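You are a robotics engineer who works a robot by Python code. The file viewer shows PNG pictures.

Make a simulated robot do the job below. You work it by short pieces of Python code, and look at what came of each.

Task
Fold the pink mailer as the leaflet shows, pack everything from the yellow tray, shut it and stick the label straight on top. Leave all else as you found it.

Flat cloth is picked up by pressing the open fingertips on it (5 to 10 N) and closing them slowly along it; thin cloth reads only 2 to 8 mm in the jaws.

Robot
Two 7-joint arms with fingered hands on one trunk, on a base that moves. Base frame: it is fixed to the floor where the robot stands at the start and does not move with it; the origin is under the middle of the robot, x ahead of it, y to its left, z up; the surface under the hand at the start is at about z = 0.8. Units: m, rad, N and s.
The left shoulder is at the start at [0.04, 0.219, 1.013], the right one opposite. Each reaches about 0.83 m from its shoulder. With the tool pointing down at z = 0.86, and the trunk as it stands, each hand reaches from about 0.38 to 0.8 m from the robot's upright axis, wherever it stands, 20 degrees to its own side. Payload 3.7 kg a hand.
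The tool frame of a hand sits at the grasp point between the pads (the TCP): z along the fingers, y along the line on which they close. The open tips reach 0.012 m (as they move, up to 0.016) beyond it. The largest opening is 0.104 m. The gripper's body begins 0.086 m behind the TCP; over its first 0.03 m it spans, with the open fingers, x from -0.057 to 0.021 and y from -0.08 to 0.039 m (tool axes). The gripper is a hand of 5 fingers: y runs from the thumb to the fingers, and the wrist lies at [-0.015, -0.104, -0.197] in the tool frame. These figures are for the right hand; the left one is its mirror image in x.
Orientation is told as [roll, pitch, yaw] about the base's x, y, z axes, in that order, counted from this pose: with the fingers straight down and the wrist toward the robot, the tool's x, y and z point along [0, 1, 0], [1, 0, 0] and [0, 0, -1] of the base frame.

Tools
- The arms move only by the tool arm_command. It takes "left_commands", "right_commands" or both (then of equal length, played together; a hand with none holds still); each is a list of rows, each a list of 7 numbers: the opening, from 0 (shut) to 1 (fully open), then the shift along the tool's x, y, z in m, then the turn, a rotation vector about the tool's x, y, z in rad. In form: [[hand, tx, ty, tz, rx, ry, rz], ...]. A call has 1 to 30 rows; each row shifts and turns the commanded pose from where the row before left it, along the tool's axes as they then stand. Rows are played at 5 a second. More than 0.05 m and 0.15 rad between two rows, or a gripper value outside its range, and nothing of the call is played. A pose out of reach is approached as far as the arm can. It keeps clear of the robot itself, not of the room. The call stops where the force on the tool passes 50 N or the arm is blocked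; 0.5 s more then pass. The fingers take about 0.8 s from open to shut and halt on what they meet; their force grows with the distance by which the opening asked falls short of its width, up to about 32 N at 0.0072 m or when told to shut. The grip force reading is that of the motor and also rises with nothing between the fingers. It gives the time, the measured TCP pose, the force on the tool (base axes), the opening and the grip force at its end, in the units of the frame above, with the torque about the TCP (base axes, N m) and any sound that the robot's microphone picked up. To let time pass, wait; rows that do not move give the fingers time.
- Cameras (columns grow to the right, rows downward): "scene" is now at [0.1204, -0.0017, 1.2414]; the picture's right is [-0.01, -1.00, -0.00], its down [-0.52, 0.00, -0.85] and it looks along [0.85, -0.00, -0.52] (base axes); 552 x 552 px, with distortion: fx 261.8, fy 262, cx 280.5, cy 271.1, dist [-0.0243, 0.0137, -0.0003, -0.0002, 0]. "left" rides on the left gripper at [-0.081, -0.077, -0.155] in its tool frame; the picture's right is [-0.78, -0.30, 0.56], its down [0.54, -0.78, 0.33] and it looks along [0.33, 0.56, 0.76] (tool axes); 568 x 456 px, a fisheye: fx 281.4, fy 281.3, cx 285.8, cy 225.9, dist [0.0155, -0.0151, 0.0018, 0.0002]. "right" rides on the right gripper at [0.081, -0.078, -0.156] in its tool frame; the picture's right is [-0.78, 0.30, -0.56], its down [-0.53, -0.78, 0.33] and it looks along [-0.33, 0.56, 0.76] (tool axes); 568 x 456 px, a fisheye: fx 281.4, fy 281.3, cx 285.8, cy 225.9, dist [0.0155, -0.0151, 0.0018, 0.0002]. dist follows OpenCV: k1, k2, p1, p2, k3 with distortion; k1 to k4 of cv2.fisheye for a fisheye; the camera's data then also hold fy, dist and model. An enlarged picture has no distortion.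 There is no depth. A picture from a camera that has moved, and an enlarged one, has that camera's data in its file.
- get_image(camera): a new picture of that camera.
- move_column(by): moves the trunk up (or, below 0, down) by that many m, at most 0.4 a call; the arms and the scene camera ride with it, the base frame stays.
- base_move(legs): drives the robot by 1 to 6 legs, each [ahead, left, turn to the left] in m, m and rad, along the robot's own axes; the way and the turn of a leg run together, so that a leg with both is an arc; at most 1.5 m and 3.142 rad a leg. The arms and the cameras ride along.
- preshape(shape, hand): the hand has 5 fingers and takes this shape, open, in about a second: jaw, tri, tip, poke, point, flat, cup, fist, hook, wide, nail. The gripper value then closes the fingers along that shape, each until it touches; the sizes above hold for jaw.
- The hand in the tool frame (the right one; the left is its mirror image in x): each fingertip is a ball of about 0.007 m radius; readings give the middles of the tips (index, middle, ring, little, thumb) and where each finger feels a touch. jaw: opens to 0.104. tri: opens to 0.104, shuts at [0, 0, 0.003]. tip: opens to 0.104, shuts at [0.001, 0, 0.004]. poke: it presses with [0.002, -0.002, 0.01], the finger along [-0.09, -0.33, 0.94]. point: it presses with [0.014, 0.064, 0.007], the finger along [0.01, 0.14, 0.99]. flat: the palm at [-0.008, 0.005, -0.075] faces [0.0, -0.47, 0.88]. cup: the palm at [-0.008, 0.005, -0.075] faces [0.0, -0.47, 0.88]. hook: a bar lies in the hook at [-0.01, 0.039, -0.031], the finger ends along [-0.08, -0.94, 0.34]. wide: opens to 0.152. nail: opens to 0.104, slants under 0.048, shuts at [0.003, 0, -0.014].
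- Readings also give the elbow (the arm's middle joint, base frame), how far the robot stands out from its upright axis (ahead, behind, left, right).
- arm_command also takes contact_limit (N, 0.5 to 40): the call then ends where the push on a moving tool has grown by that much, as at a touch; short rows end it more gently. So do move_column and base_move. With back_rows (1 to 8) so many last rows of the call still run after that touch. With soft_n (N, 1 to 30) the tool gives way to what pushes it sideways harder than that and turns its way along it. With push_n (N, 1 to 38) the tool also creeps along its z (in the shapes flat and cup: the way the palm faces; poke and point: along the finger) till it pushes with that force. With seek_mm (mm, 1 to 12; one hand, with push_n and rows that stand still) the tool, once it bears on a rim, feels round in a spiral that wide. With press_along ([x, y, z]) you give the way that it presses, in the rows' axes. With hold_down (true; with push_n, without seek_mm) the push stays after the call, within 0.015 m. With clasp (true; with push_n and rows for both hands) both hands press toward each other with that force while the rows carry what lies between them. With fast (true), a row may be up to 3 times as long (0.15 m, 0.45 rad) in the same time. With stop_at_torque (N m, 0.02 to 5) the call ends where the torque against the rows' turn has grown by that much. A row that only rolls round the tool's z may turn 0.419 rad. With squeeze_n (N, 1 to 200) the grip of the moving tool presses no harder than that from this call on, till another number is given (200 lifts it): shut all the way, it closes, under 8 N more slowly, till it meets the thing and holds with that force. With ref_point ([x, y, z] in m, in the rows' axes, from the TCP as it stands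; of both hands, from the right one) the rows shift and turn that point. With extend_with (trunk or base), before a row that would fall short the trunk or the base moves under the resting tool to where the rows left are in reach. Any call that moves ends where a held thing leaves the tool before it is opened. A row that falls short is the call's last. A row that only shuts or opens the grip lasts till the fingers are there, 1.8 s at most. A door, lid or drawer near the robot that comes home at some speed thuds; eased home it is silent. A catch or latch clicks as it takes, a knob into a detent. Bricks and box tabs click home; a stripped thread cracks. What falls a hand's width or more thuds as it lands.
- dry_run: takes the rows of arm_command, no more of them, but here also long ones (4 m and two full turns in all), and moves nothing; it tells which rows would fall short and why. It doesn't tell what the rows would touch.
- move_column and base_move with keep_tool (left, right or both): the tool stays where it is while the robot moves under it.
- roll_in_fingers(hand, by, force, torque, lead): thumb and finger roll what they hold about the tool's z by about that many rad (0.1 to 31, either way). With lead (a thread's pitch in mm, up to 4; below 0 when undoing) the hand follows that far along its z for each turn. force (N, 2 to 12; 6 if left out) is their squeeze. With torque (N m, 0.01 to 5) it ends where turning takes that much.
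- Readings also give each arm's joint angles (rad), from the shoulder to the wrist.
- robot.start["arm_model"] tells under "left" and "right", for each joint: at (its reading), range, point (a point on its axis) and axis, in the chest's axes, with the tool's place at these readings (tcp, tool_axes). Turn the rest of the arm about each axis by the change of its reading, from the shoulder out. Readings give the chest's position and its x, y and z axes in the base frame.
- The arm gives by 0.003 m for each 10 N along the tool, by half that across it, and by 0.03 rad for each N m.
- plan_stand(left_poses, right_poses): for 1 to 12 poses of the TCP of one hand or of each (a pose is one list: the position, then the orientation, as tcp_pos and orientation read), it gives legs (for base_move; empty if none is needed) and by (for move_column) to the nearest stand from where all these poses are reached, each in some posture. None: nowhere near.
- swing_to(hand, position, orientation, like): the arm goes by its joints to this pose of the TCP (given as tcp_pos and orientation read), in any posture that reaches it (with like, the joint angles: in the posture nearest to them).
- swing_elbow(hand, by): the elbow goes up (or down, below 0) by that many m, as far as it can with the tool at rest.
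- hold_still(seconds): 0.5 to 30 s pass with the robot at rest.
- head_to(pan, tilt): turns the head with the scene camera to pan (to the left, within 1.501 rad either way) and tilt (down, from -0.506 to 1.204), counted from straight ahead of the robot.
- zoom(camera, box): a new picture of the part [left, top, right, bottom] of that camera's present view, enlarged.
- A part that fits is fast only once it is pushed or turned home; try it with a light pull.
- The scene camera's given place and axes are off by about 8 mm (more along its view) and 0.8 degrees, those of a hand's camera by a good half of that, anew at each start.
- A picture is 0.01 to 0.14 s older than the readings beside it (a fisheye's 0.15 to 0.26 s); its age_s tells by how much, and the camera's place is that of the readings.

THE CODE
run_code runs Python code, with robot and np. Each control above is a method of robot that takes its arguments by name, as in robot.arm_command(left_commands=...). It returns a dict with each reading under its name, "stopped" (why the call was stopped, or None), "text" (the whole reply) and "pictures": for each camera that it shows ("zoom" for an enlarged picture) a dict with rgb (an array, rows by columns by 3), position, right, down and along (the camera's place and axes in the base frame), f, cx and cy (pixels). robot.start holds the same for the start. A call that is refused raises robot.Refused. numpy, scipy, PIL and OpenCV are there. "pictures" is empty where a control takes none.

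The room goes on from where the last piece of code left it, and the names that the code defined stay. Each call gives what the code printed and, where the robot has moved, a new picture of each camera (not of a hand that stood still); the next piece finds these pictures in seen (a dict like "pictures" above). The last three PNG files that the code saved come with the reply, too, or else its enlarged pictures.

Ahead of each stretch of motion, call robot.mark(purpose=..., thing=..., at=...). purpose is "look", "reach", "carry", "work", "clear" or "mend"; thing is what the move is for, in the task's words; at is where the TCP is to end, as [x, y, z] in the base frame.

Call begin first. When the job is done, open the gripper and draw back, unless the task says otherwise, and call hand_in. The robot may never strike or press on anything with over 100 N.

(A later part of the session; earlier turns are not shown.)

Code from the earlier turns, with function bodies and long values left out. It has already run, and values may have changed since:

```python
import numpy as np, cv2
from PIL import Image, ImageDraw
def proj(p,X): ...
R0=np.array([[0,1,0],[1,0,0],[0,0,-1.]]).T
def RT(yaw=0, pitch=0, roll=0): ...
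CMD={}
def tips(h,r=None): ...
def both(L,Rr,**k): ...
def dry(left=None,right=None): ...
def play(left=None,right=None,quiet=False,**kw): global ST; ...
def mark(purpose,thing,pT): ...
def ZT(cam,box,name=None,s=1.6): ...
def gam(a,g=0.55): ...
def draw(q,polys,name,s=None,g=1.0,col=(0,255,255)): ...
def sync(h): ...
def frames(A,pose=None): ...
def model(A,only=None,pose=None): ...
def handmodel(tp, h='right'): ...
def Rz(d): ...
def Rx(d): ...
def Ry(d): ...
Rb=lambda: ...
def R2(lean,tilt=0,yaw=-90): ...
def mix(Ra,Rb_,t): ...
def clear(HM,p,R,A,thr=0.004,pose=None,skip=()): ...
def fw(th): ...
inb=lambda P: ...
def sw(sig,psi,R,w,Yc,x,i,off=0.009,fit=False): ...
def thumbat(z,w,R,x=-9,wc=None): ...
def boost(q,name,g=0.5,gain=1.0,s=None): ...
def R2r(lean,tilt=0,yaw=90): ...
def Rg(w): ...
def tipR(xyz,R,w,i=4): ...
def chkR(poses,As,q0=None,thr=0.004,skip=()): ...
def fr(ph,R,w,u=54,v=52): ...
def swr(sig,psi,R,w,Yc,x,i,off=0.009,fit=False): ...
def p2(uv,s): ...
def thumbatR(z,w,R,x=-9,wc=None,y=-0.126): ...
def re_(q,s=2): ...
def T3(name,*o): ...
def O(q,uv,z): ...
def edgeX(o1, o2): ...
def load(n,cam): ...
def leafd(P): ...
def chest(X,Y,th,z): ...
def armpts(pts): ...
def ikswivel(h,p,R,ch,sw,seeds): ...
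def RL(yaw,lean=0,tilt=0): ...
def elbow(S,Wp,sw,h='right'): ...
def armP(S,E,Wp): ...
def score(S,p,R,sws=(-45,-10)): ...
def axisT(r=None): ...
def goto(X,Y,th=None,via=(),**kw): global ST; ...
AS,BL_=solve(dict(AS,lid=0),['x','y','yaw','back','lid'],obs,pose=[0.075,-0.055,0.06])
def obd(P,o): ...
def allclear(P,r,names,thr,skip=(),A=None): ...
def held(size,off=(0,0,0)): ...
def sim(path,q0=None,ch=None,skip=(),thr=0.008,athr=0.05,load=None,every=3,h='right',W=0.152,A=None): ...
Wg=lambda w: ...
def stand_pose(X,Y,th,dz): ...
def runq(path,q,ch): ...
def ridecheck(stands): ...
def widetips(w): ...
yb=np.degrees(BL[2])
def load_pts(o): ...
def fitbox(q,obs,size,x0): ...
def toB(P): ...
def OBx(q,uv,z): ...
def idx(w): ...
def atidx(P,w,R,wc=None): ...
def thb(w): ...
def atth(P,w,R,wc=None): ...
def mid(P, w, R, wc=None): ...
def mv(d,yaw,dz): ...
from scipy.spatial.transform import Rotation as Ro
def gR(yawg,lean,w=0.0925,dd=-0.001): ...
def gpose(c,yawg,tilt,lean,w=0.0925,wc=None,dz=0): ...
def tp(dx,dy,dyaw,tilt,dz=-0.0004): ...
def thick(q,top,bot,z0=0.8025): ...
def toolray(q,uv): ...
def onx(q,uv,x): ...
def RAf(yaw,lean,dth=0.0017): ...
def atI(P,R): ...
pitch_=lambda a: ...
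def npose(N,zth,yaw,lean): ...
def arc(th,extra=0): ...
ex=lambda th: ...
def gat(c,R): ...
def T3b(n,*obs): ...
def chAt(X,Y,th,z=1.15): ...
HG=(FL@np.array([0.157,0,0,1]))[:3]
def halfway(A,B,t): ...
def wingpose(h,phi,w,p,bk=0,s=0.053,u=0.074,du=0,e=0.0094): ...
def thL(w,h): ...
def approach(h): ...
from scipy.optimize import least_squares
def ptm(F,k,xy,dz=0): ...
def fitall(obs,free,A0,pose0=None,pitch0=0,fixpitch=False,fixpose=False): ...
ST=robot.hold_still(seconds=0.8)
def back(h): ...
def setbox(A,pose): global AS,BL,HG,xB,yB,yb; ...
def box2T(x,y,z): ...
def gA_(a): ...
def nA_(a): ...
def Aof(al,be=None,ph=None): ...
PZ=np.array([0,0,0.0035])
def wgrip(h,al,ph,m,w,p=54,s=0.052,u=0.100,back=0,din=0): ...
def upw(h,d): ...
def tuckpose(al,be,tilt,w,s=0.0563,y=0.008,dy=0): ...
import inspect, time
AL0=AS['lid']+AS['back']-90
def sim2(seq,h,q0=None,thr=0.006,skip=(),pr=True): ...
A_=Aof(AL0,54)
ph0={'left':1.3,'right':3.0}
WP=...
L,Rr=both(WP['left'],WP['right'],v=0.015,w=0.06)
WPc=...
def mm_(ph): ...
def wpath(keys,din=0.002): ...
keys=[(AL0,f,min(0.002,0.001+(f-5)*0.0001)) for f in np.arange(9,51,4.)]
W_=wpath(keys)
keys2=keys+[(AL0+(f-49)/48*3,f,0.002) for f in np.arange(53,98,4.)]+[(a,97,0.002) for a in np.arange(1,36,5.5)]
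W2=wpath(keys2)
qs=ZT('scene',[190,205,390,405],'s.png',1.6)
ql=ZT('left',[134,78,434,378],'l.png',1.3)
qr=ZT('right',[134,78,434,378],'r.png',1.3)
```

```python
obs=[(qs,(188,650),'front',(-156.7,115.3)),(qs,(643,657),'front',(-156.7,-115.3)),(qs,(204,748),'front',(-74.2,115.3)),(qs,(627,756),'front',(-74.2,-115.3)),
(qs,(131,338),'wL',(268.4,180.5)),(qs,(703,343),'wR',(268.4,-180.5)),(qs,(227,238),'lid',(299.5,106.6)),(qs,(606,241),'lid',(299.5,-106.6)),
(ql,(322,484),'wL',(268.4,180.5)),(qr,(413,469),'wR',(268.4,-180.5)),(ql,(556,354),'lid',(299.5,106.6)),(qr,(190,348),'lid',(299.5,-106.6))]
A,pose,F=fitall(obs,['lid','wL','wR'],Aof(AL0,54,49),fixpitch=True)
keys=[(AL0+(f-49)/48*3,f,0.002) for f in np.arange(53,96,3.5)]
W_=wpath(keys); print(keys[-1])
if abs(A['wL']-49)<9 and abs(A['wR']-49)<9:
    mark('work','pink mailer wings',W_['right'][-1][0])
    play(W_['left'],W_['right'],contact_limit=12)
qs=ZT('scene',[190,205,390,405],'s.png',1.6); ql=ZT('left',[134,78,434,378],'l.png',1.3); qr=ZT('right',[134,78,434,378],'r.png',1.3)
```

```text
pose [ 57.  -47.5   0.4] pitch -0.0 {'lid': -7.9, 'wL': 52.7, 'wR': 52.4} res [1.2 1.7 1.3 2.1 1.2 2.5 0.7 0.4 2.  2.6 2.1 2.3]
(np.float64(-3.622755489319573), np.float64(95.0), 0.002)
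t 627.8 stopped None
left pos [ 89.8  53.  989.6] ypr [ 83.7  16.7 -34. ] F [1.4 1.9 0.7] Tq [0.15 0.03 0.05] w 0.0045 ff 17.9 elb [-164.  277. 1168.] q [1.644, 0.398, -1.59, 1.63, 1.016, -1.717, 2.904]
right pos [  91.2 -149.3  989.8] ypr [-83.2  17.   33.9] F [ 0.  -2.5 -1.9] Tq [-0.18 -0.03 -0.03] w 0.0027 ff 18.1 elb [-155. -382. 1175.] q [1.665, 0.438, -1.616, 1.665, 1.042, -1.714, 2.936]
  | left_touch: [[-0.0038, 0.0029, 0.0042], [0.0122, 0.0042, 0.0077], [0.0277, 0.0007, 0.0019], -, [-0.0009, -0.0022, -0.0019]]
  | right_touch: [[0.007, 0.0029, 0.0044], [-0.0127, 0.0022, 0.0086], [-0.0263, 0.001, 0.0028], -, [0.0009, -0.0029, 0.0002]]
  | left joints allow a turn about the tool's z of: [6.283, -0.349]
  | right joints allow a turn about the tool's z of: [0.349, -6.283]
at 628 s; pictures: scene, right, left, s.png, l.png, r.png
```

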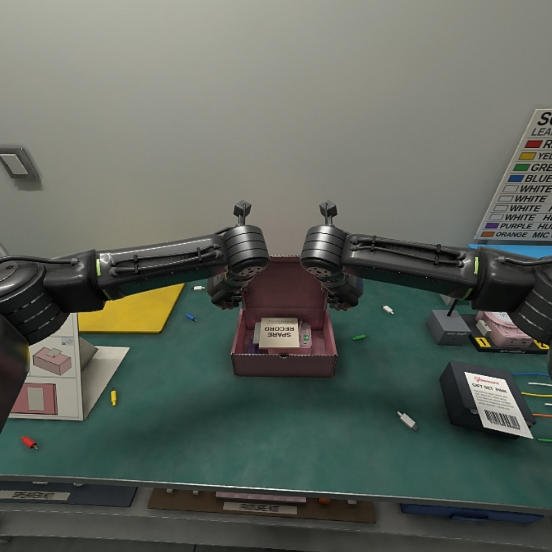

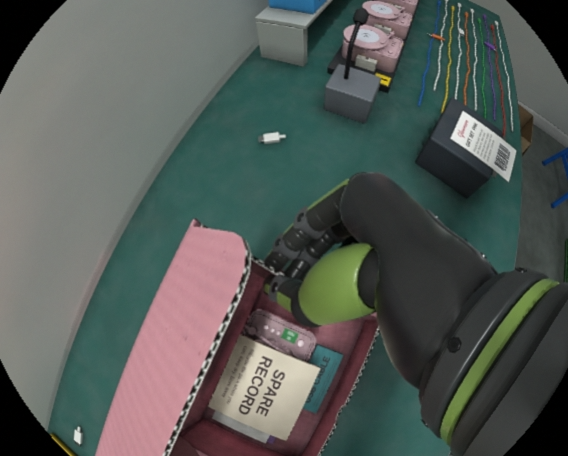

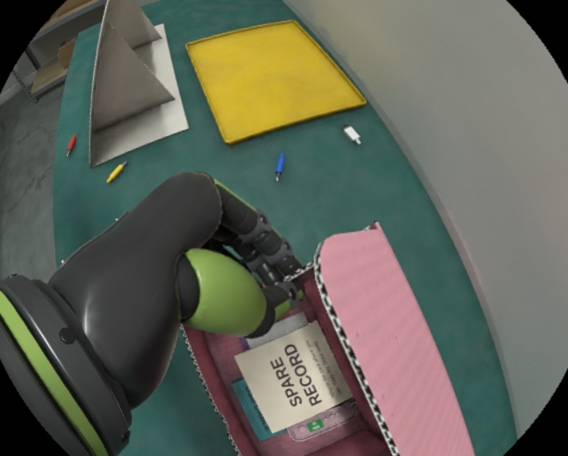

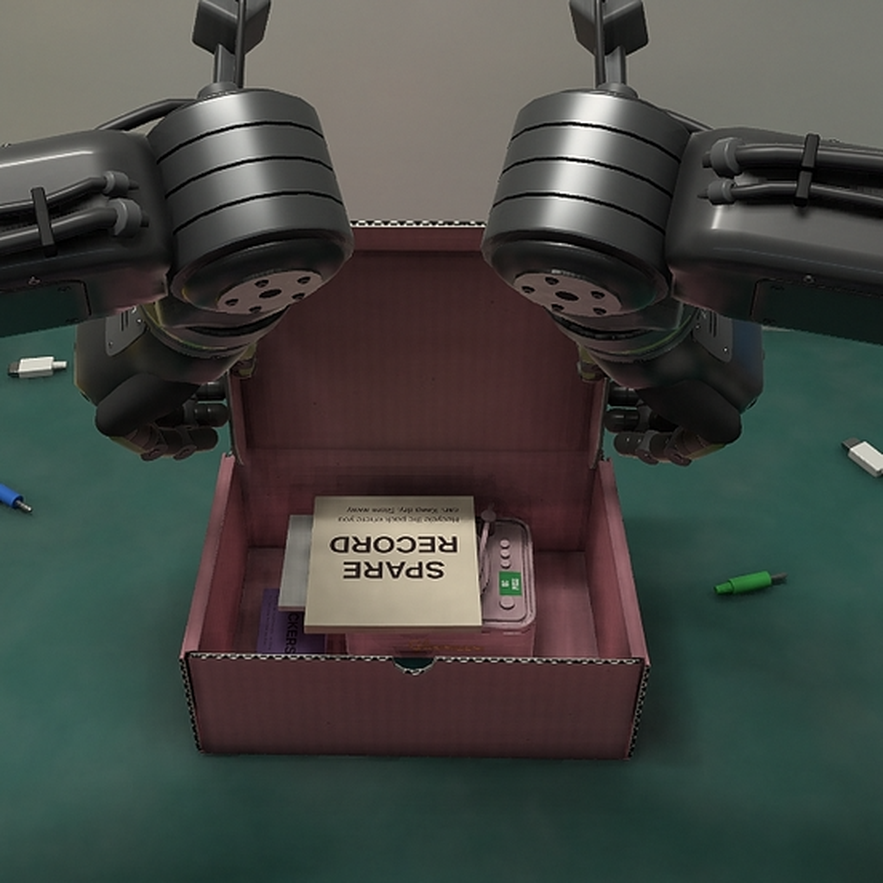

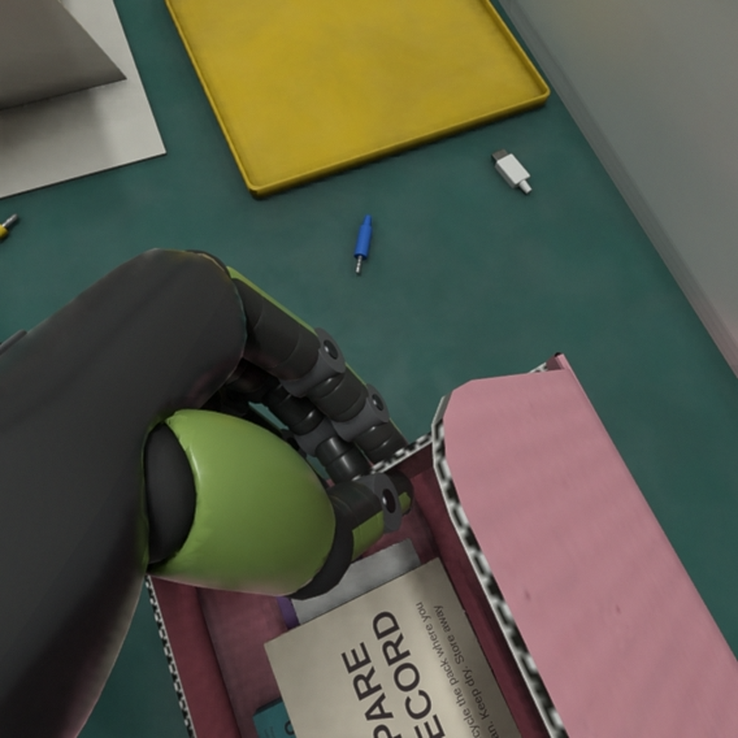

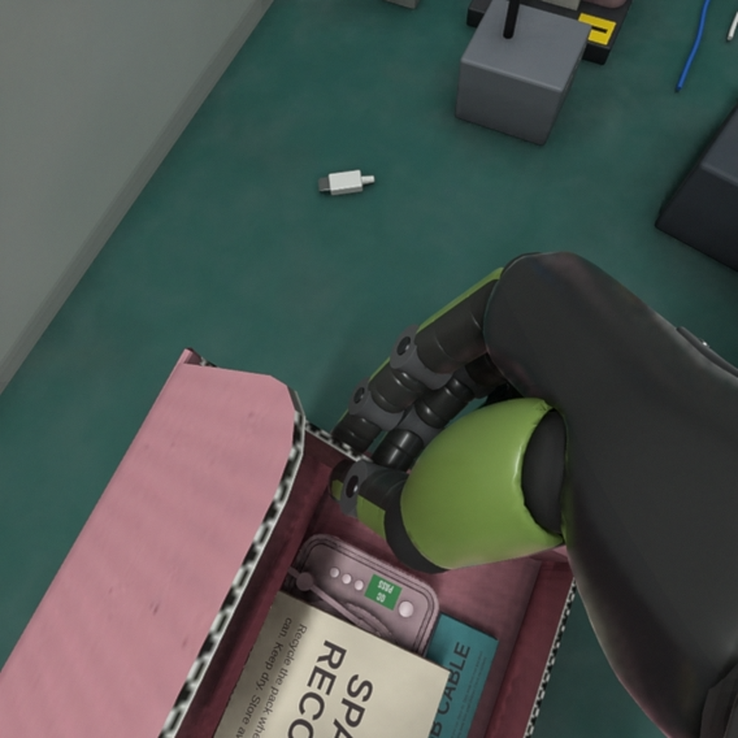

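```python
obs=[(qs,(187,653),'front',(-156.7,115.3)),(qs,(643,660),'front',(-156.7,-115.3)),(qs,(203,752),'front',(-74.2,115.3)),(qs,(627,759),'front',(-74.2,-115.3)),
(ql,(556,356),'lid',(299.5,106.6)),(qr,(190,351),'lid',(299.5,-106.6)),(ql,(371,470),'wL',(268.4,180.5)),(qr,(362,459),'wR',(268.4,-180.5))]
A,pose,F=fitall(obs,['lid','wL','wR'],Aof(-3.6,54,97),fixpitch=True)
q1=ZT('scene',[225,270,345,390],'s.png',1.6); draw(q1,model(A,pose=pose),'s2.png')
```

```text
pose [ 54.8 -47.8   0.7] pitch 0.0 {'lid': -9.5, 'wL': 97.0, 'wR': 97.2} res [ 2.3  0.9  2.2  1.3 10.7  6.9  5.8  9.2]
at 628 s; pictures: s.png, s2.png
```

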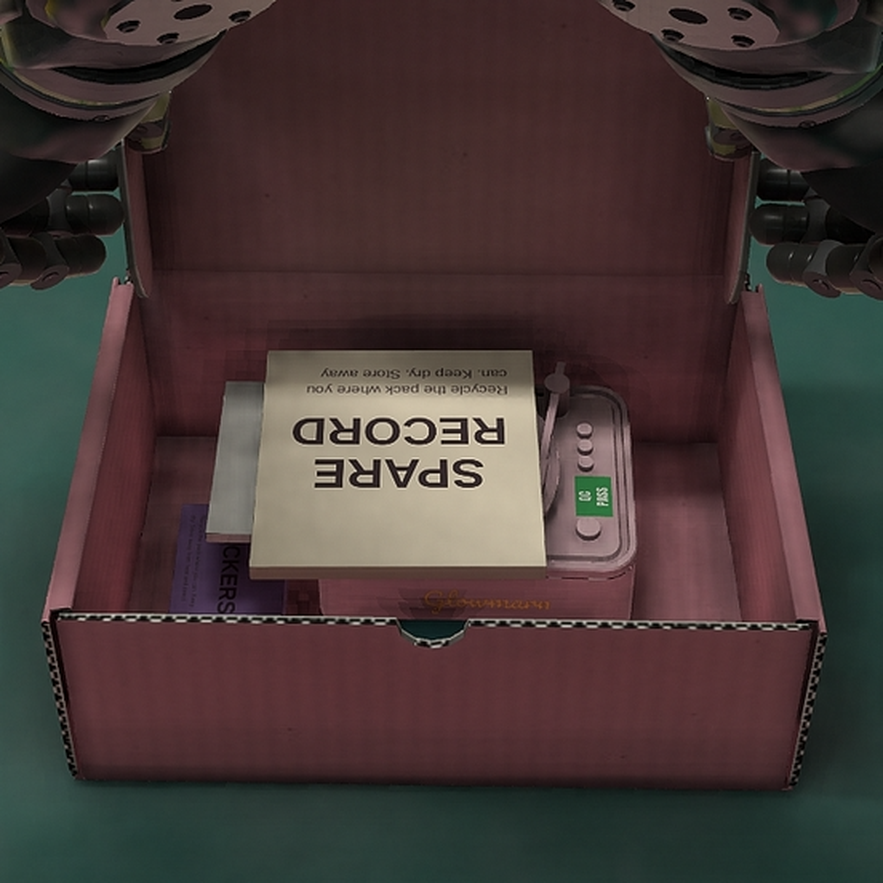

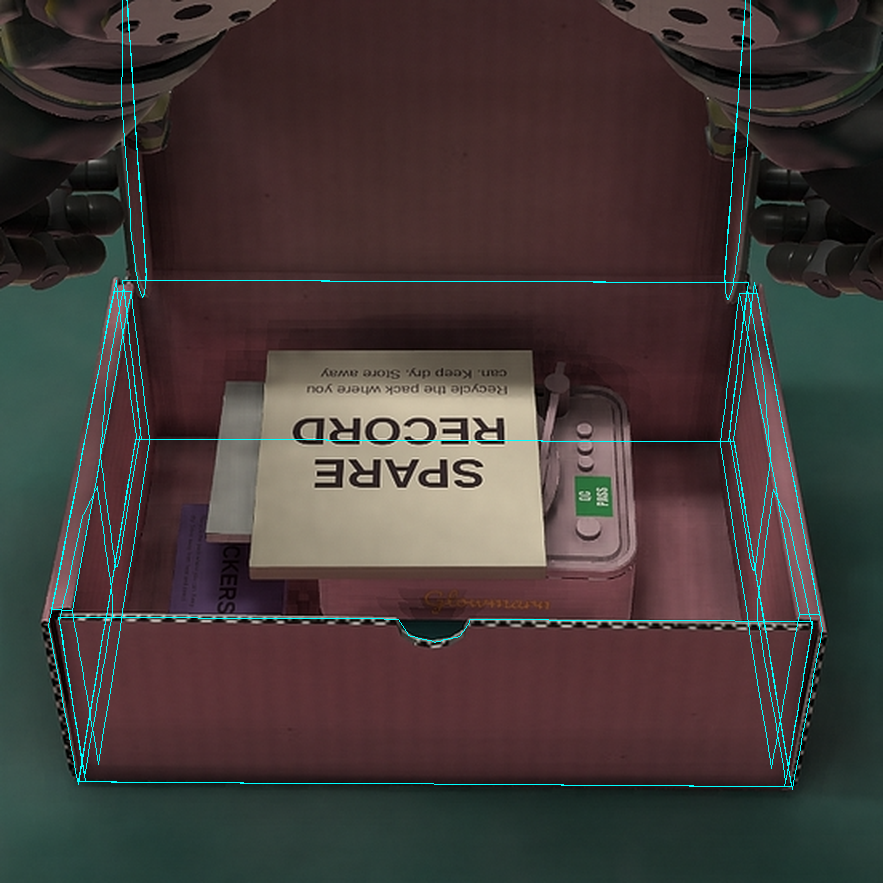

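```python
obs=[(qs,(187,653),'front',(-156.7,115.3)),(qs,(643,660),'front',(-156.7,-115.3)),(qs,(203,752),'front',(-74.2,115.3)),(qs,(627,759),'front',(-74.2,-115.3)),
(ql,(556,356),'lid',(299.5,106.6)),(qr,(190,351),'lid',(299.5,-106.6))]
A,pose,F=fitall(obs,['lid'],Aof(-3.6,54,94),fixpitch=True)
draw(ql,model(A,pose=pose),'l.png'); draw(qr,model(A,pose=pose),'r.png')
setbox(A,pose); AL1=AS['lid']+AS['back']-90; print(AL1,HG)
for h in ph0:
    P=CMD[h][0]+CMD[h][1]@PZ-HG; print(h,'u,s,y',np.round([P@gA_(AL1),P@nA_(AL1),P@yB],4))
def rothinge(w,da,dy=0):
    M=Ro.from_rotvec(-yB*np.radians(da)).as_matrix(); return [HG+M@(w[0]-HG)+dy*yB,M@w[1],w[2]]
print(np.round(Ro.from_rotvec(-yB*np.radians(10)).as_matrix()@gA_(0)-gA_(10),5))
for h in ph0:
    sim2([(a,rothinge(CMD[h],a-AL1),Aof(a,54,94)) for a in (5,15,25,30,33,35,37)],h,thr=0.012)
```

```text
pose [ 55.  -47.7   0.5] pitch 0.0 {'lid': -5.1} res [1.8 1.  1.8 1.4 2.8 2.2]
-6.910253019450536 [ 0.13187106 -0.04705517  0.88375709]
left u,s,y [0.0976 0.0515 0.099 ]
right u,s,y [ 0.0974  0.0527 -0.1011]
[0. 0. 0.]
5 [ 69  53 979] [ 1.41  0.45 -1.44  1.86  0.64 -1.84  3.  ] e0 wr [ -94   12 1127] el [-170  294 1102] {'wL': 'middle3 -6'} 
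15 [ 53  52 967] [ 1.2   0.46 -1.36  1.99  0.29 -1.9   3.  ] e0 wr [-132   12 1084] el [-186  297 1043] {'wL': 'middle3 -6'} 
25 [ 40  52 952] [ 1.01  0.46 -1.35  2.05 -0.06 -1.89  3.  ] e0 wr [-163   11 1036] el [-211  298  994] {'wL': 'middle3 -6'} 
30 [ 34  52 944] [ 0.91  0.46 -1.35  2.05 -0.24 -1.85  3.  ] e0 wr [-175   11 1009] el [-227  298  970] {'wL': 'middle3 -6'} 
33 [ 31  52 939] [ 0.85  0.46 -1.34  2.04 -0.35 -1.82  3.  ] e0 wr [-182   11  993] el [-238  297  956] {'spL': 'little3 6', 'iwL': 'little3 6', 'wL': 'middle3 -6'} 
35 [ 30  52 935] [ 0.8   0.46 -1.33  2.04 -0.42 -1.8   3.  ] e0 wr [-185   11  982] el [-247  296  946] {'spL': 'little3 2', 'iwL': 'little3 2', 'wL': 'middle3 -6'} 
37 [ 28  52 931] [ 0.75  0.46 -1.31  2.02 -0.5  -1.77  3.  ] e0 wr [-188   11  971] el [-256  295  936] {'spL': 'little3 -2', 'iwL': 'little3 -2', 'wL': 'middle3 -6'} 
5 [  69 -150  979] [ 1.38  0.48 -1.41  1.89  0.63 -1.87  3.  ] e0 wr [ -93 -111 1127] el [-161 -394 1095] {'wR': 'middle3 -4'} 
15 [  54 -150  966] [ 1.17  0.49 -1.34  2.01  0.28 -1.92  3.  ] e0 wr [-132 -111 1084] el [-179 -397 1038] {'wR': 'middle3 -4'} 
25 [  41 -150  951] [ 0.98  0.49 -1.33  2.07 -0.08 -1.9   3.  ] e0 wr [-163 -111 1035] el [-205 -398  990] {'wR': 'middle3 -4'} 
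30 [  35 -150  943] [ 0.88  0.49 -1.32  2.07 -0.26 -1.87  3.  ] e0 wr [-175 -111 1009] el [-221 -398  967] {'spR': 'little3 12', 'iwR': 'little3 12', 'wR': 'middle3 -4'} 
33 [  32 -150  938] [ 0.82  0.49 -1.31  2.07 -0.37 -1.83  3.  ] e0 wr [-181 -111  993] el [-233 -397  952] {'spR': 'little3 5', 'iwR': 'little3 5', 'wR': 'middle3 -4'} 
35 [  30 -150  934] [ 0.77  0.48 -1.3   2.06 -0.44 -1.81  3.  ] e0 wr [-185 -111  982] el [-241 -397  943] {'spR': 'little3 1', 'iwR': 'little3 1', 'wR': 'middle3 -4'} 
37 [  29 -150  931] [ 0.72  0.48 -1.28  2.04 -0.51 -1.78  3.  ] e0 wr [-188 -111  971] el [-251 -395  933] {'spR': 'little3 -3', 'iwR': 'little3 -3', 'wR': 'middle3 -4'}
at 628 s; pictures: l.png, r.png
```

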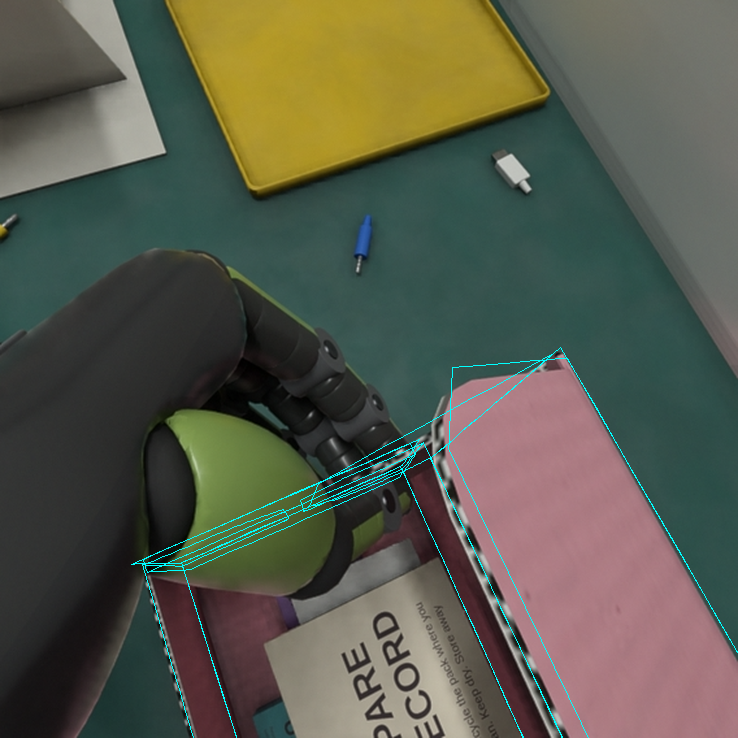

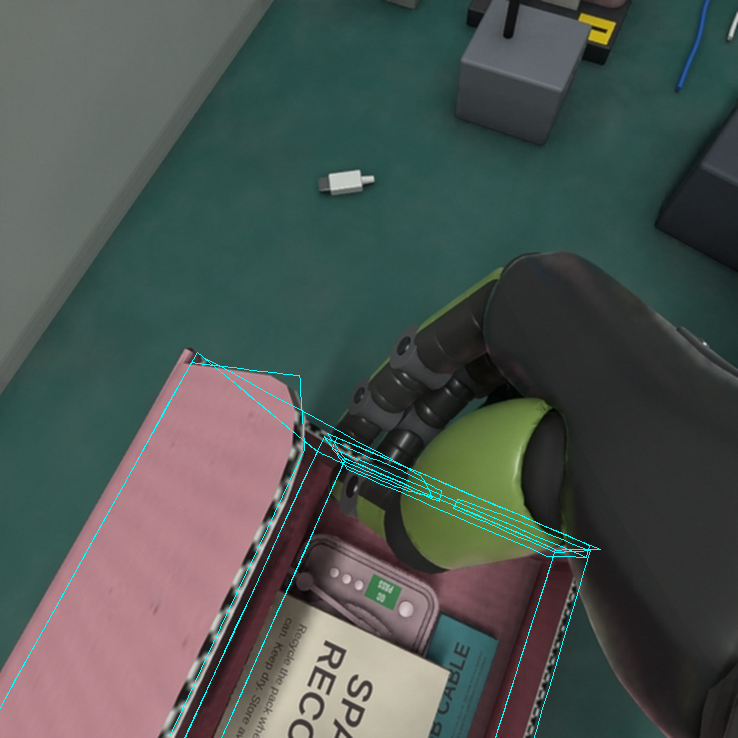

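```python
als=np.linspace(AL1,32,15)[1:]
W_={h:[rothinge(CMD[h],a-AL1) for a in als] for h in ph0}
d_=dry(W_['left'],W_['right']); print(d_)
mark('work','pink mailer lid',W_['right'][-1][0])
play(W_['left'],W_['right'],contact_limit=9)
qs=ZT('scene',[190,205,390,405],'s.png',1.6); ql=ZT('left',[84,28,484,428],'l.png',1.3); qr=ZT('right',[84,28,484,428],'r.png',1.3)
```

```text
every row is in reach
left fingertips at the last pose, as now bent (base frame): [[0.696, -0.063, 0.943], [0.692, -0.062, 0.927], [0.683, -0.061, 0.913], [0.668, -0.053, 0.902], [0.687, -0.073, 0.941]]
right fingertips at the last pose, as now bent (base frame): [[0.629, -0.267, 0.945], [0.624, -0.264, 0.928], [0.617, -0.259, 0.914], [0.601, -0.256, 0.904], [0.627, -0.252, 0.942]]
t 631.4 stopped None
left pos [ 32.5  52.3 941.7] ypr [ 75.    9.  -73.3] F [0.5 2.4 2.4] Tq [0.09 0.04 0.1 ] w 0.0048 ff 17.9 elb [-231.  294.  966.] q [0.894, 0.459, -1.36, 2.046, -0.295, -1.857, 3.014]
right pos [  32.9 -148.9  942.5] ypr [-74.3   9.5  73.2] F [-2.3 -0.8 -0.3] Tq [-0.14  0.11 -0.09] w 0.003 ff 18.2 elb [-225. -398.  960.] q [0.864, 0.485, -1.325, 2.072, -0.307, -1.868, 3.005]
  | left_touch: [[-0.0064, 0.0028, 0.0049], [0.0119, 0.0045, 0.0077], [0.0283, 0.0015, 0.0023], -, [-0.0008, -0.0021, -0.0014]]
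  | right_touch: [[0.0052, 0.0022, 0.0049], [-0.011, 0.0028, 0.0082], [-0.0267, 0.0017, 0.0018], -, [0.0002, -0.0022, -0.0006]]
  | left joints allow a turn about the tool's z of: [3.84, -1.396]
  | right joints allow a turn about the tool's z of: [1.396, -3.84]
at 631 s; pictures: scene, right, left, s.png, l.png, r.png
```

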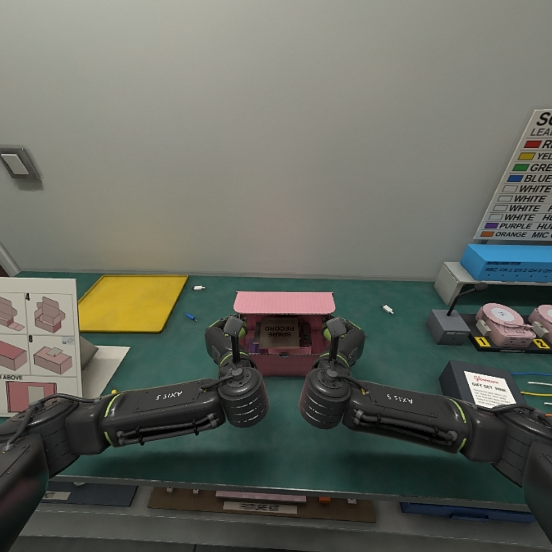

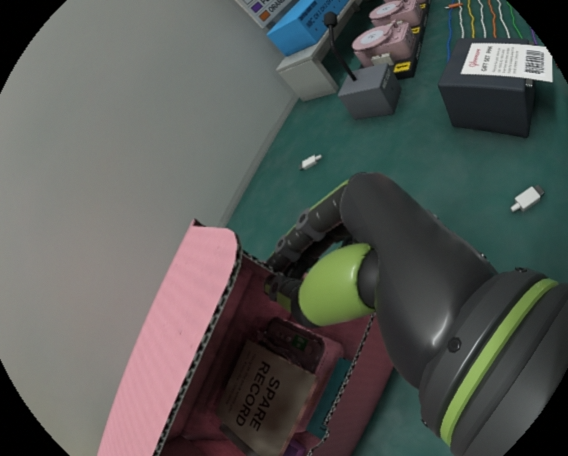

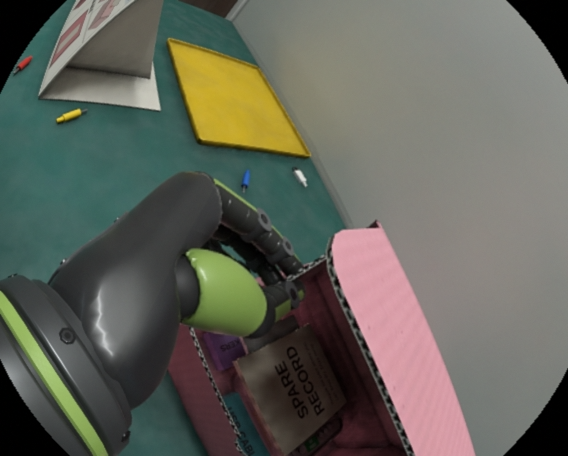

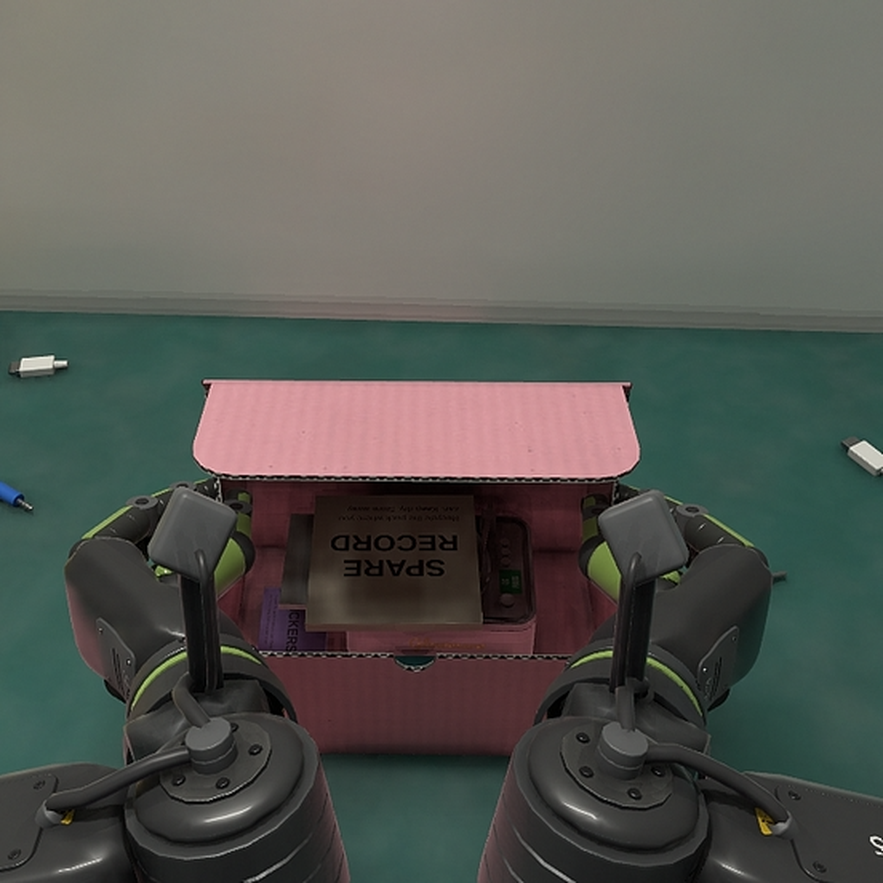

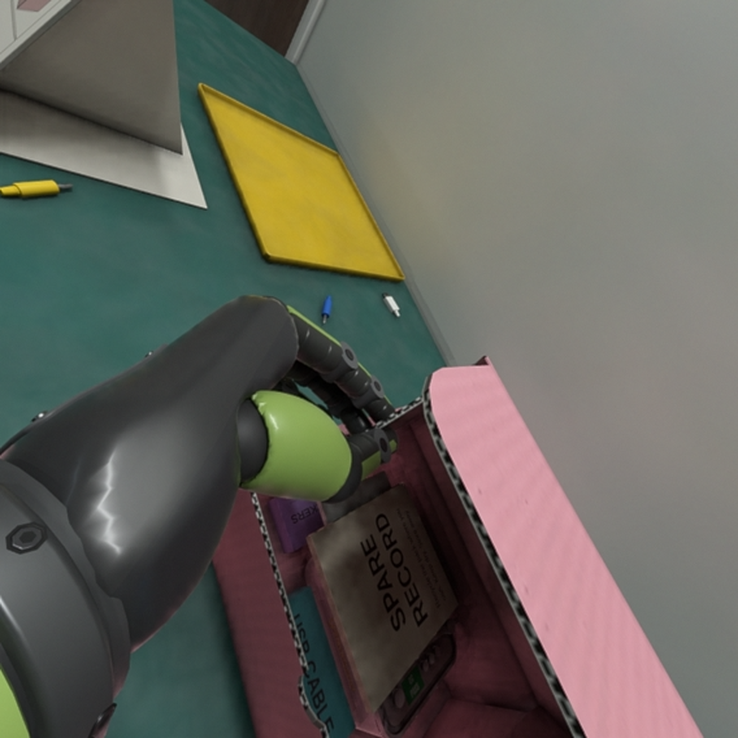

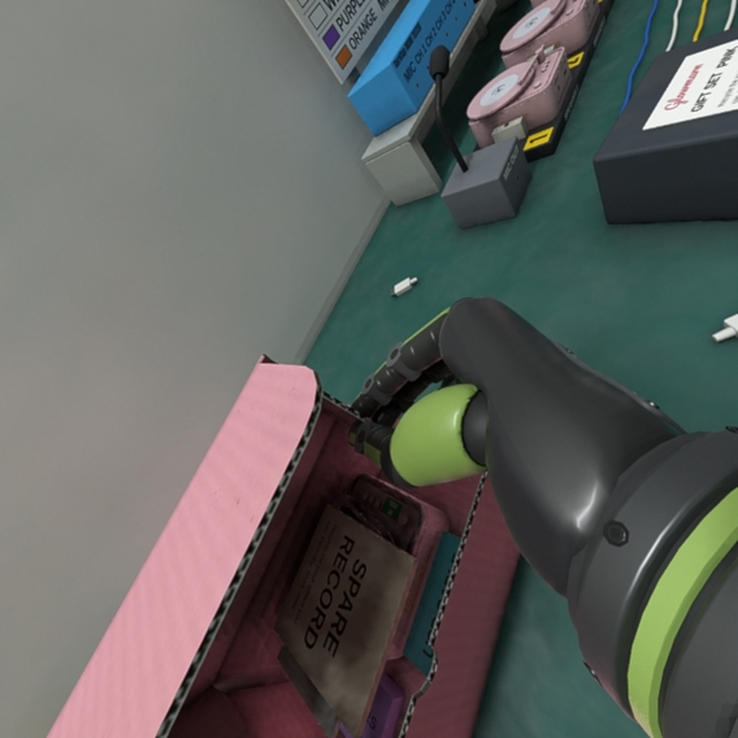

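```python
obs=[(qs,(204,382),'lid',(299.5,106.6)),(qs,(631,385),'lid',(299.5,-106.6)),(ql,(486,358),'lid',(299.5,106.6)),(qr,(263,356),'lid',(299.5,-106.6)),
(qs,(392,655),'front',(-156.7,11.5)),(qs,(437,656),'front',(-156.7,-11.5))]
A,pose,F=fitall(obs,['lid'],Aof(32,54,94),fixpitch=True)
for be in (50,54,58):
    F_=frames(dict(A,tuck=be),pose); print(be,[(proj(qs,ptm(F_,'tuck',(376,y)))*1.6).round() for y in (80,-80)])
q1=ZT('right',[100,306,300,456],'r.png',1.6); q2=ZT('left',[300,306,500,456],'l.png',1.6)
Image.fromarray(gam(q1['rgb'],0.55)).resize((900,int(900*q1['rgb'].shape[0]/q1['rgb'].shape[1]))).save('r.png')
Image.fromarray(gam(q2['rgb'],0.55)).resize((900,int(900*q2['rgb'].shape[0]/q2['rgb'].shape[1]))).save('l.png')
draw(qs,model(A,pose=pose),'s.png')
```

```text
pose [ 53.6 -47.8   0.4] pitch 0.0 {'lid': 33.2} res [2.  2.2 2.2 3.5 0.6 0.5]
50 [array([236., 467.]), array([597., 470.])]
54 [array([236., 477.]), array([596., 480.])]
58 [array([237., 486.]), array([595., 489.])]
at 631 s; pictures: r.png, l.png, s.png
```

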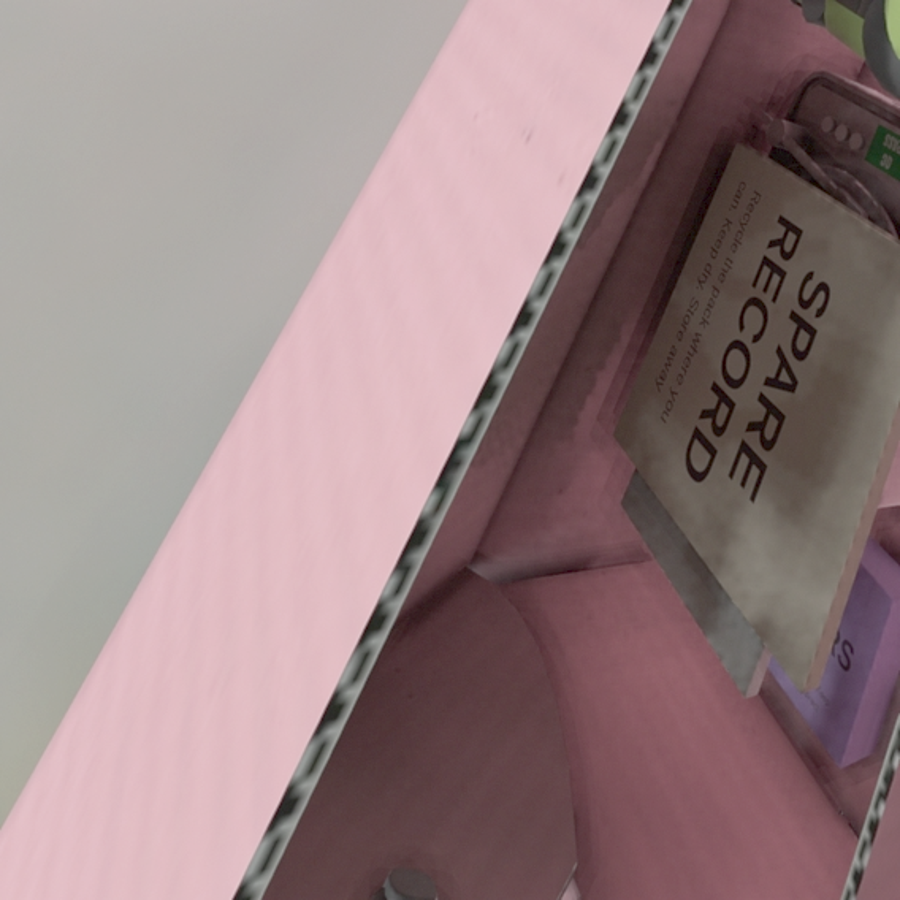

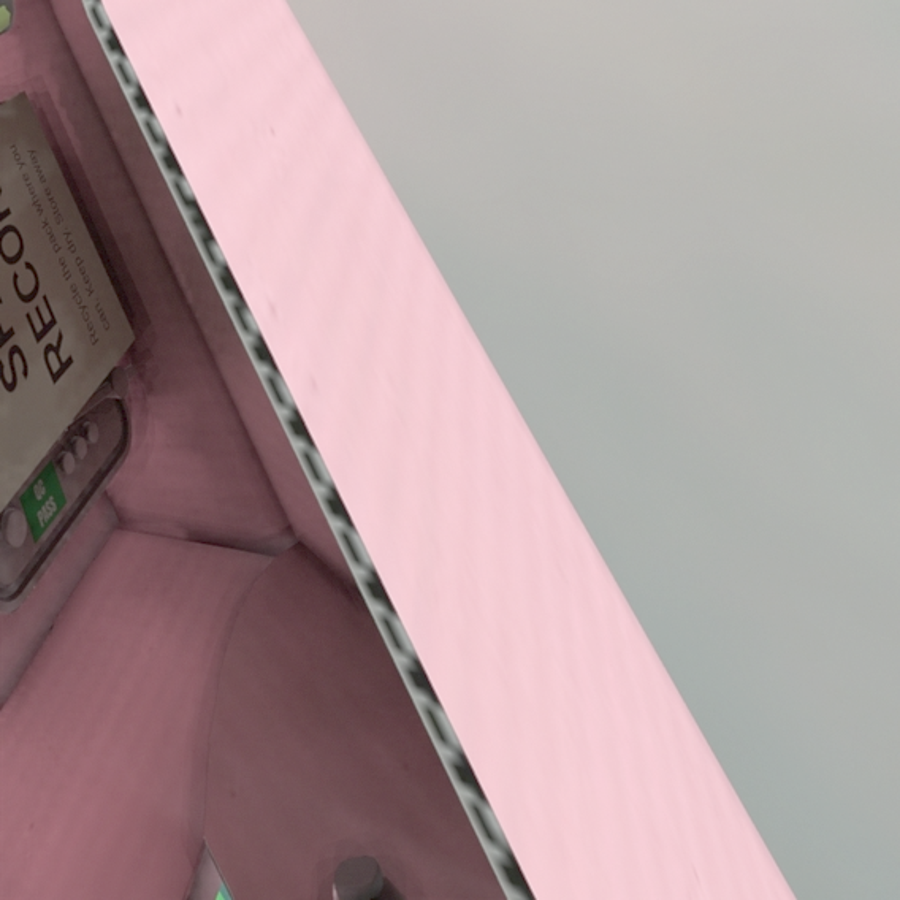

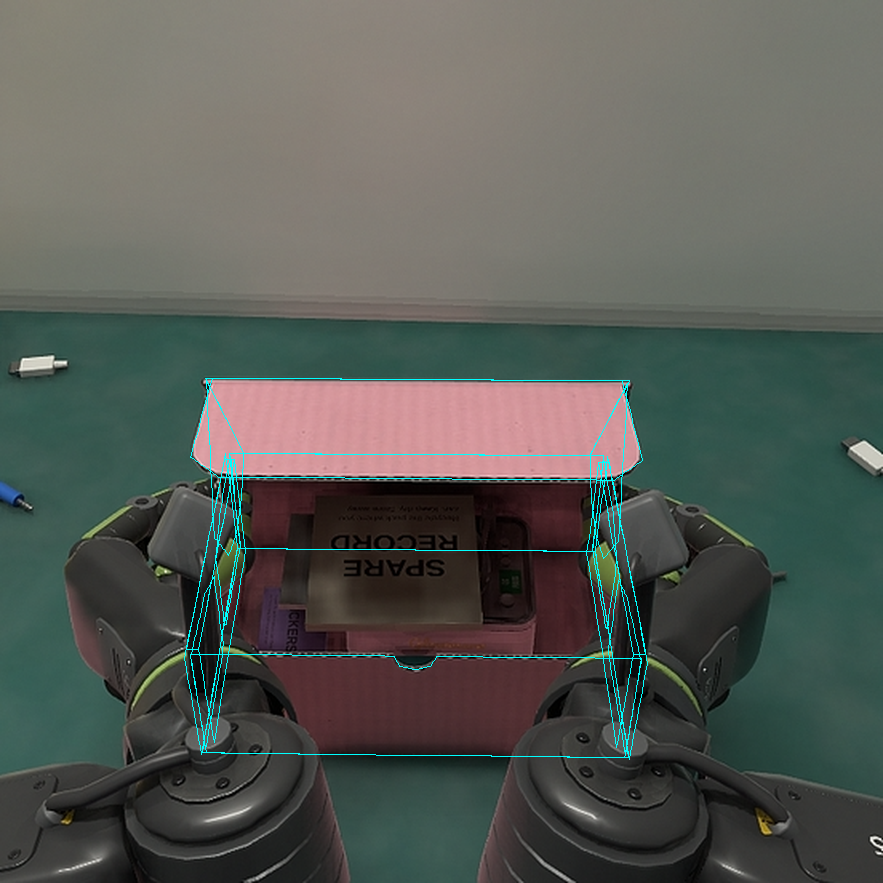

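```python
setbox(dict(A,tuck=54),pose); AL2=AS['lid']+AS['back']-90; print(AL2,HG)
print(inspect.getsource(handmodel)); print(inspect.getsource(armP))
RT=0.0055+0.0015   # tip radius as felt + half board
def clamp(al,be,psi=0,a=0.030,s=0.055,y=-0.03,gf=0,gt=0,tilt=None,lean=0):
    Pf=HG+(0.1425-a)*gA_(al)-(RT+gf)*nA_(al); Pt=HG+0.1425*gA_(al)+s*gA_(al+be)-(RT+gt)*nA_(al+be)
    def mk(v):
        R=Rz(yb)@Ry(-v[0])@Rx(-lean)@Rz(psi)@R0; t=widetips(v[1]); return R,t
    def fun(v):
        R,t=mk(v); d=R@(t[0]-t[4])-(Pf-Pt); return [d@xB*1000,d[2]*1000]
    s_=least_squares(fun,[0,0.06],x_scale=[10,0.01]); R,t=mk(s_.x)
    p=Pf-R@t[0]; p=p+yB*(y-(p-HG)@yB)
    return [p,R,Wg(s_.x[1]-0.001)],s_.x
LH=sim2([(0,CMD['left'],Aof(AL2,54,94))],'left',pr=False)[0]
def clr(a,b):
    D=np.linalg.norm(a[0][:,None]-b[0][None],axis=2)-a[1][:,None]-b[1][None]; i,j=np.unravel_index(D.argmin(),D.shape); return int(D.min()*1000),a[2][i],b[2][j]
kp=[(AL2,54),(33,70),(38,82),(45,92),(51,104),(54,111),(57,112),(63,110)]
for psi in (0,20,38):
    print('psi',psi)
    seq=[]
    for a_,b_ in kp:
        w,x=clamp(a_,b_,psi); seq.append(((round(a_),b_,round(x[0]),round(x[1]*1000)),w,Aof(a_,b_,88)))
    o=sim2(seq,'right',q0=[1.5,0.8,-1.5,1.5,1.3,-0.7,1.0],thr=0.006); print(clr(o[0],LH),clr(o[1],LH))
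```

```text
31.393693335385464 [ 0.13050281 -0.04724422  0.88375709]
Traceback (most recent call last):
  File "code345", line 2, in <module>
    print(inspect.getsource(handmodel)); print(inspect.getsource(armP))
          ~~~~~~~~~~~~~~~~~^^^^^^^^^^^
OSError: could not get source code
at 631 s; pictures: none, as the robot has not moved
```

```python
HM=handmodel(widetips(0.07),'right'); 
from collections import Counter
print(Counter(HM[2]))
RT=0.0055+0.0015   # tip radius as felt + half board
def clamp(al,be,psi=0,a=0.030,s=0.055,y=-0.03,gf=0,gt=0,lean=0):
    Pf=HG+(0.1425-a)*gA_(al)-(RT+gf)*nA_(al); Pt=HG+0.1425*gA_(al)+s*gA_(al+be)-(RT+gt)*nA_(al+be)
    def mk(v):
        R=Rz(yb)@Ry(-v[0])@Rx(-lean)@Rz(psi)@R0; t=widetips(v[1]); return R,t
    def fun(v):
        R,t=mk(v); d=R@(t[0]-t[4])-(Pf-Pt); return [d@xB*1000,d[2]*1000]
    s_=least_squares(fun,[0,0.06],x_scale=[10,0.01]); R,t=mk(s_.x)
    p=Pf-R@t[0]; p=p+yB*(y-(p-HG)@yB)
    return [p,R,Wg(s_.x[1]-0.001)],s_.x
LH=sim2([(0,CMD['left'],Aof(AL2,54,94))],'left',pr=False)[0]
def clr(a,b):
    D=np.linalg.norm(a[0][:,None]-b[0][None],axis=2)-a[1][:,None]-b[1][None]; i,j=np.unravel_index(D.argmin(),D.shape); return int(D.min()*1000),a[2][i],b[2][j]
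kp=[(AL2,54),(33,70),(38,82),(45,92),(51,104),(54,111),(57,112),(63,110)]
for psi in (0,20,38):
    print('psi',psi)
    seq=[]
    for a_,b_ in kp:
        w,x=clamp(a_,b_,psi); seq.append(((round(a_),b_,round(x[0]),round(x[1]*1000)),w,Aof(a_,b_,88)))
    o=sim2(seq,'right',q0=[1.5,0.8,-1.5,1.5,1.3,-0.7,1.0],thr=0.006); print(clr(o[0],LH),clr(o[1],LH))
```

```text
Counter({np.str_('palm'): 52, np.str_('stalk'): 12, np.str_('index1'): 8, np.str_('middle1'): 8, np.str_('ring1'): 8, np.str_('thumb1'): 8, np.str_('little1'): 7, np.str_('thumb2'): 7, np.str_('wrist'): 7, np.str_('index2'): 5, np.str_('middle2'): 5, np.str_('ring2'): 5, np.str_('little2'): 5, np.str_('thumb3'): 5, np.str_('middle3'): 4, np.str_('ring3'): 4, np.str_('index3'): 3, np.str_('little3'): 3, np.str_('cam'): 1})
psi 0
(31, 54, -23, 68) [  42  -78 1003] [ 1.77  0.28 -1.62  1.28  1.55 -1.5   1.01] e0 wr [  23  -93 1225] el [-147 -332 1205] {'lid': 'middle3 -2', 'tuck': 'thumb3 -2'} 
(33, 70, -11, 64) [ 38 -78 993] [ 1.78  0.37 -1.66  1.55  1.33 -1.4   1.23] e0 wr [ -28  -93 1206] el [-153 -359 1205] {'lid': 'middle3 -2', 'tuck': 'thumb3 -2'} 
(38, 82, 2, 60) [ 30 -78 979] [ 1.76  0.43 -1.71  1.8   1.03 -1.37  1.48] e0 wr [ -83  -94 1171] el [-158 -376 1197] {'lid': 'middle3 -2', 'tuck': 'thumb3 -2'} 
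(45, 92, 16, 56) [ 21 -78 962] [ 1.7   0.44 -1.79  2.    0.67 -1.44  1.72] e0 wr [-134  -94 1121] el [-157 -381 1177] {'lid': 'middle3 -2', 'tuck': 'thumb3 -2'} 
(51, 104, 31, 51) [ 18 -78 946] [ 1.61  0.41 -1.91  2.1   0.27 -1.58  1.9 ] e0 wr [-173  -94 1061] el [-152 -373 1151] {'lid': 'middle3 -2', 'tuck': 'thumb3 -2'} 
(54, 111, 39, 48) [ 18 -78 939] [ 1.57  0.38 -2.    2.1   0.06 -1.67  1.98] e0 wr [-188  -95 1024] el [-149 -364 1135] {'lid': 'middle3 -2', 'tuck': 'thumb3 -2'} 
(57, 112, 43, 48) [ 15 -78 932] [ 1.54  0.36 -2.05  2.09 -0.04 -1.72  2.02] e0 wr [-196  -95 1004] el [-148 -358 1125] {'lid': 'middle3 -2', 'tuck': 'thumb3 -2'} 
(63, 110, 48, 49) [ 10 -78 920] [ 1.49  0.33 -2.11  2.07 -0.15 -1.79  2.06] e0 wr [-206  -95  976] el [-147 -349 1110] {'front': 'thumb3 4', 'lid': 'middle3 -2', 'tuck': 'thumb3 -2'} 
(108, np.str_('thumb3'), np.str_('thumb1')) (93, np.str_('cam'), np.str_('cam'))
psi 20
(31, 54, -23, 75) [  43  -78 1002] [ 1.71  0.35 -1.54  1.28  1.62 -1.39  0.65] e0 wr [  35 -128 1220] el [-149 -354 1186] {'lid': 'index3 -2', 'tuck': 'thumb3 -2'} 
(33, 70, -11, 71) [ 39 -78 992] [ 1.7   0.45 -1.57  1.56  1.4  -1.26  0.83] e0 wr [ -15 -128 1204] el [-158 -384 1184] {'lid': 'index3 -2', 'tuck': 'thumb3 -2'} 
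(38, 82, 2, 67) [ 31 -78 979] [ 1.67  0.53 -1.6   1.81  1.06 -1.2   1.06] e0 wr [ -70 -129 1172] el [-167 -406 1171] {'lid': 'index3 -2', 'tuck': 'thumb3 -2'} 
(45, 92, 16, 63) [ 22 -78 962] [ 1.58  0.57 -1.65  2.02  0.64 -1.24  1.27] e0 wr [-122 -129 1125] el [-171 -418 1145] {'lid': 'index3 -2', 'tuck': 'thumb3 -2'} 
(51, 104, 31, 58) [ 19 -78 947] [ 1.46  0.57 -1.73  2.13  0.19 -1.33  1.42] e0 wr [-162 -129 1067] el [-174 -419 1111] {'lid': 'index3 -2', 'tuck': 'thumb3 -2'} 
(54, 111, 39, 54) [ 18 -78 939] [ 1.39  0.56 -1.79  2.15 -0.07 -1.38  1.48] e0 wr [-178 -129 1032] el [-176 -417 1091] {'lid': 'index3 -2', 'tuck': 'thumb3 -2'} 
(57, 112, 43, 54) [ 16 -78 933] [ 1.36  0.56 -1.83  2.14 -0.19 -1.41  1.51] e0 wr [-186 -129 1013] el [-177 -415 1080] {'lid': 'index3 -1', 'tuck': 'thumb3 -2'} 
(63, 110, 48, 55) [ 11 -78 921] [ 1.3   0.54 -1.88  2.13 -0.35 -1.46  1.55] e0 wr [-197 -129  985] el [-180 -411 1065] {'front': 'thumb3 4', 'lid': 'index3 -1', 'tuck': 'thumb3 -2'} 
(101, np.str_('index3'), np.str_('thumb3')) (91, np.str_('cam'), np.str_('cam'))
psi 38
(31, 54, -23, 95) [  43  -78 1002] [ 1.63  0.38 -1.44  1.22  1.72 -1.36  0.27] e0 wr [  54 -154 1212] el [-149 -361 1165] {'lid': 'index3 -1', 'tuck': 'thumb3 -2'} 
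(33, 70, -11, 90) [ 39 -78 992] [ 1.62  0.48 -1.46  1.5   1.52 -1.2   0.41] e0 wr [   5 -154 1200] el [-160 -393 1160] {'lid': 'index3 -2', 'tuck': 'thumb3 -2'} 
(38, 82, 2, 85) [ 32 -78 979] [ 1.57  0.58 -1.48  1.76  1.2  -1.09  0.6 ] e0 wr [ -49 -155 1173] el [-172 -420 1147] {'lid': 'index3 -2', 'tuck': 'thumb3 -2'} 
(45, 92, 16, 80) [ 23 -78 962] [ 1.47  0.64 -1.5   1.98  0.77 -1.07  0.8 ] e0 wr [-102 -155 1131] el [-184 -437 1119] {'lid': 'index3 -2', 'tuck': 'thumb3 -2'} 
(51, 104, 31, 74) [ 19 -78 947] [ 1.32  0.67 -1.52  2.12  0.29 -1.1   0.94] e0 wr [-145 -155 1078] el [-195 -444 1080] {'lid': 'index3 -2', 'tuck': 'thumb3 -2'} 
(54, 111, 39, 70) [ 19 -78 940] [ 1.22  0.67 -1.55  2.15  0.02 -1.11  1.  ] e0 wr [-162 -156 1045] el [-203 -446 1057] {'lid': 'index3 -2', 'tuck': 'thumb3 -2'} 
(57, 112, 43, 69) [ 17 -78 934] [ 1.18  0.67 -1.57  2.15 -0.12 -1.11  1.03] e0 wr [-171 -156 1027] el [-208 -446 1044] {'lid': 'index3 -1', 'tuck': 'thumb3 -2'} 
(63, 110, 48, 70) [ 11 -78 922] [ 1.1   0.67 -1.6   2.15 -0.3  -1.12  1.06] e0 wr [-183 -156 1000] el [-216 -446 1027] {'front': 'thumb3 4', 'lid': 'index3 -1', 'tuck': 'thumb3 -2'} 
(87, np.str_('index3'), np.str_('thumb3')) (86, np.str_('index3'), np.str_('thumb3'))
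at 631 s; pictures: none, as the robot has not moved
```

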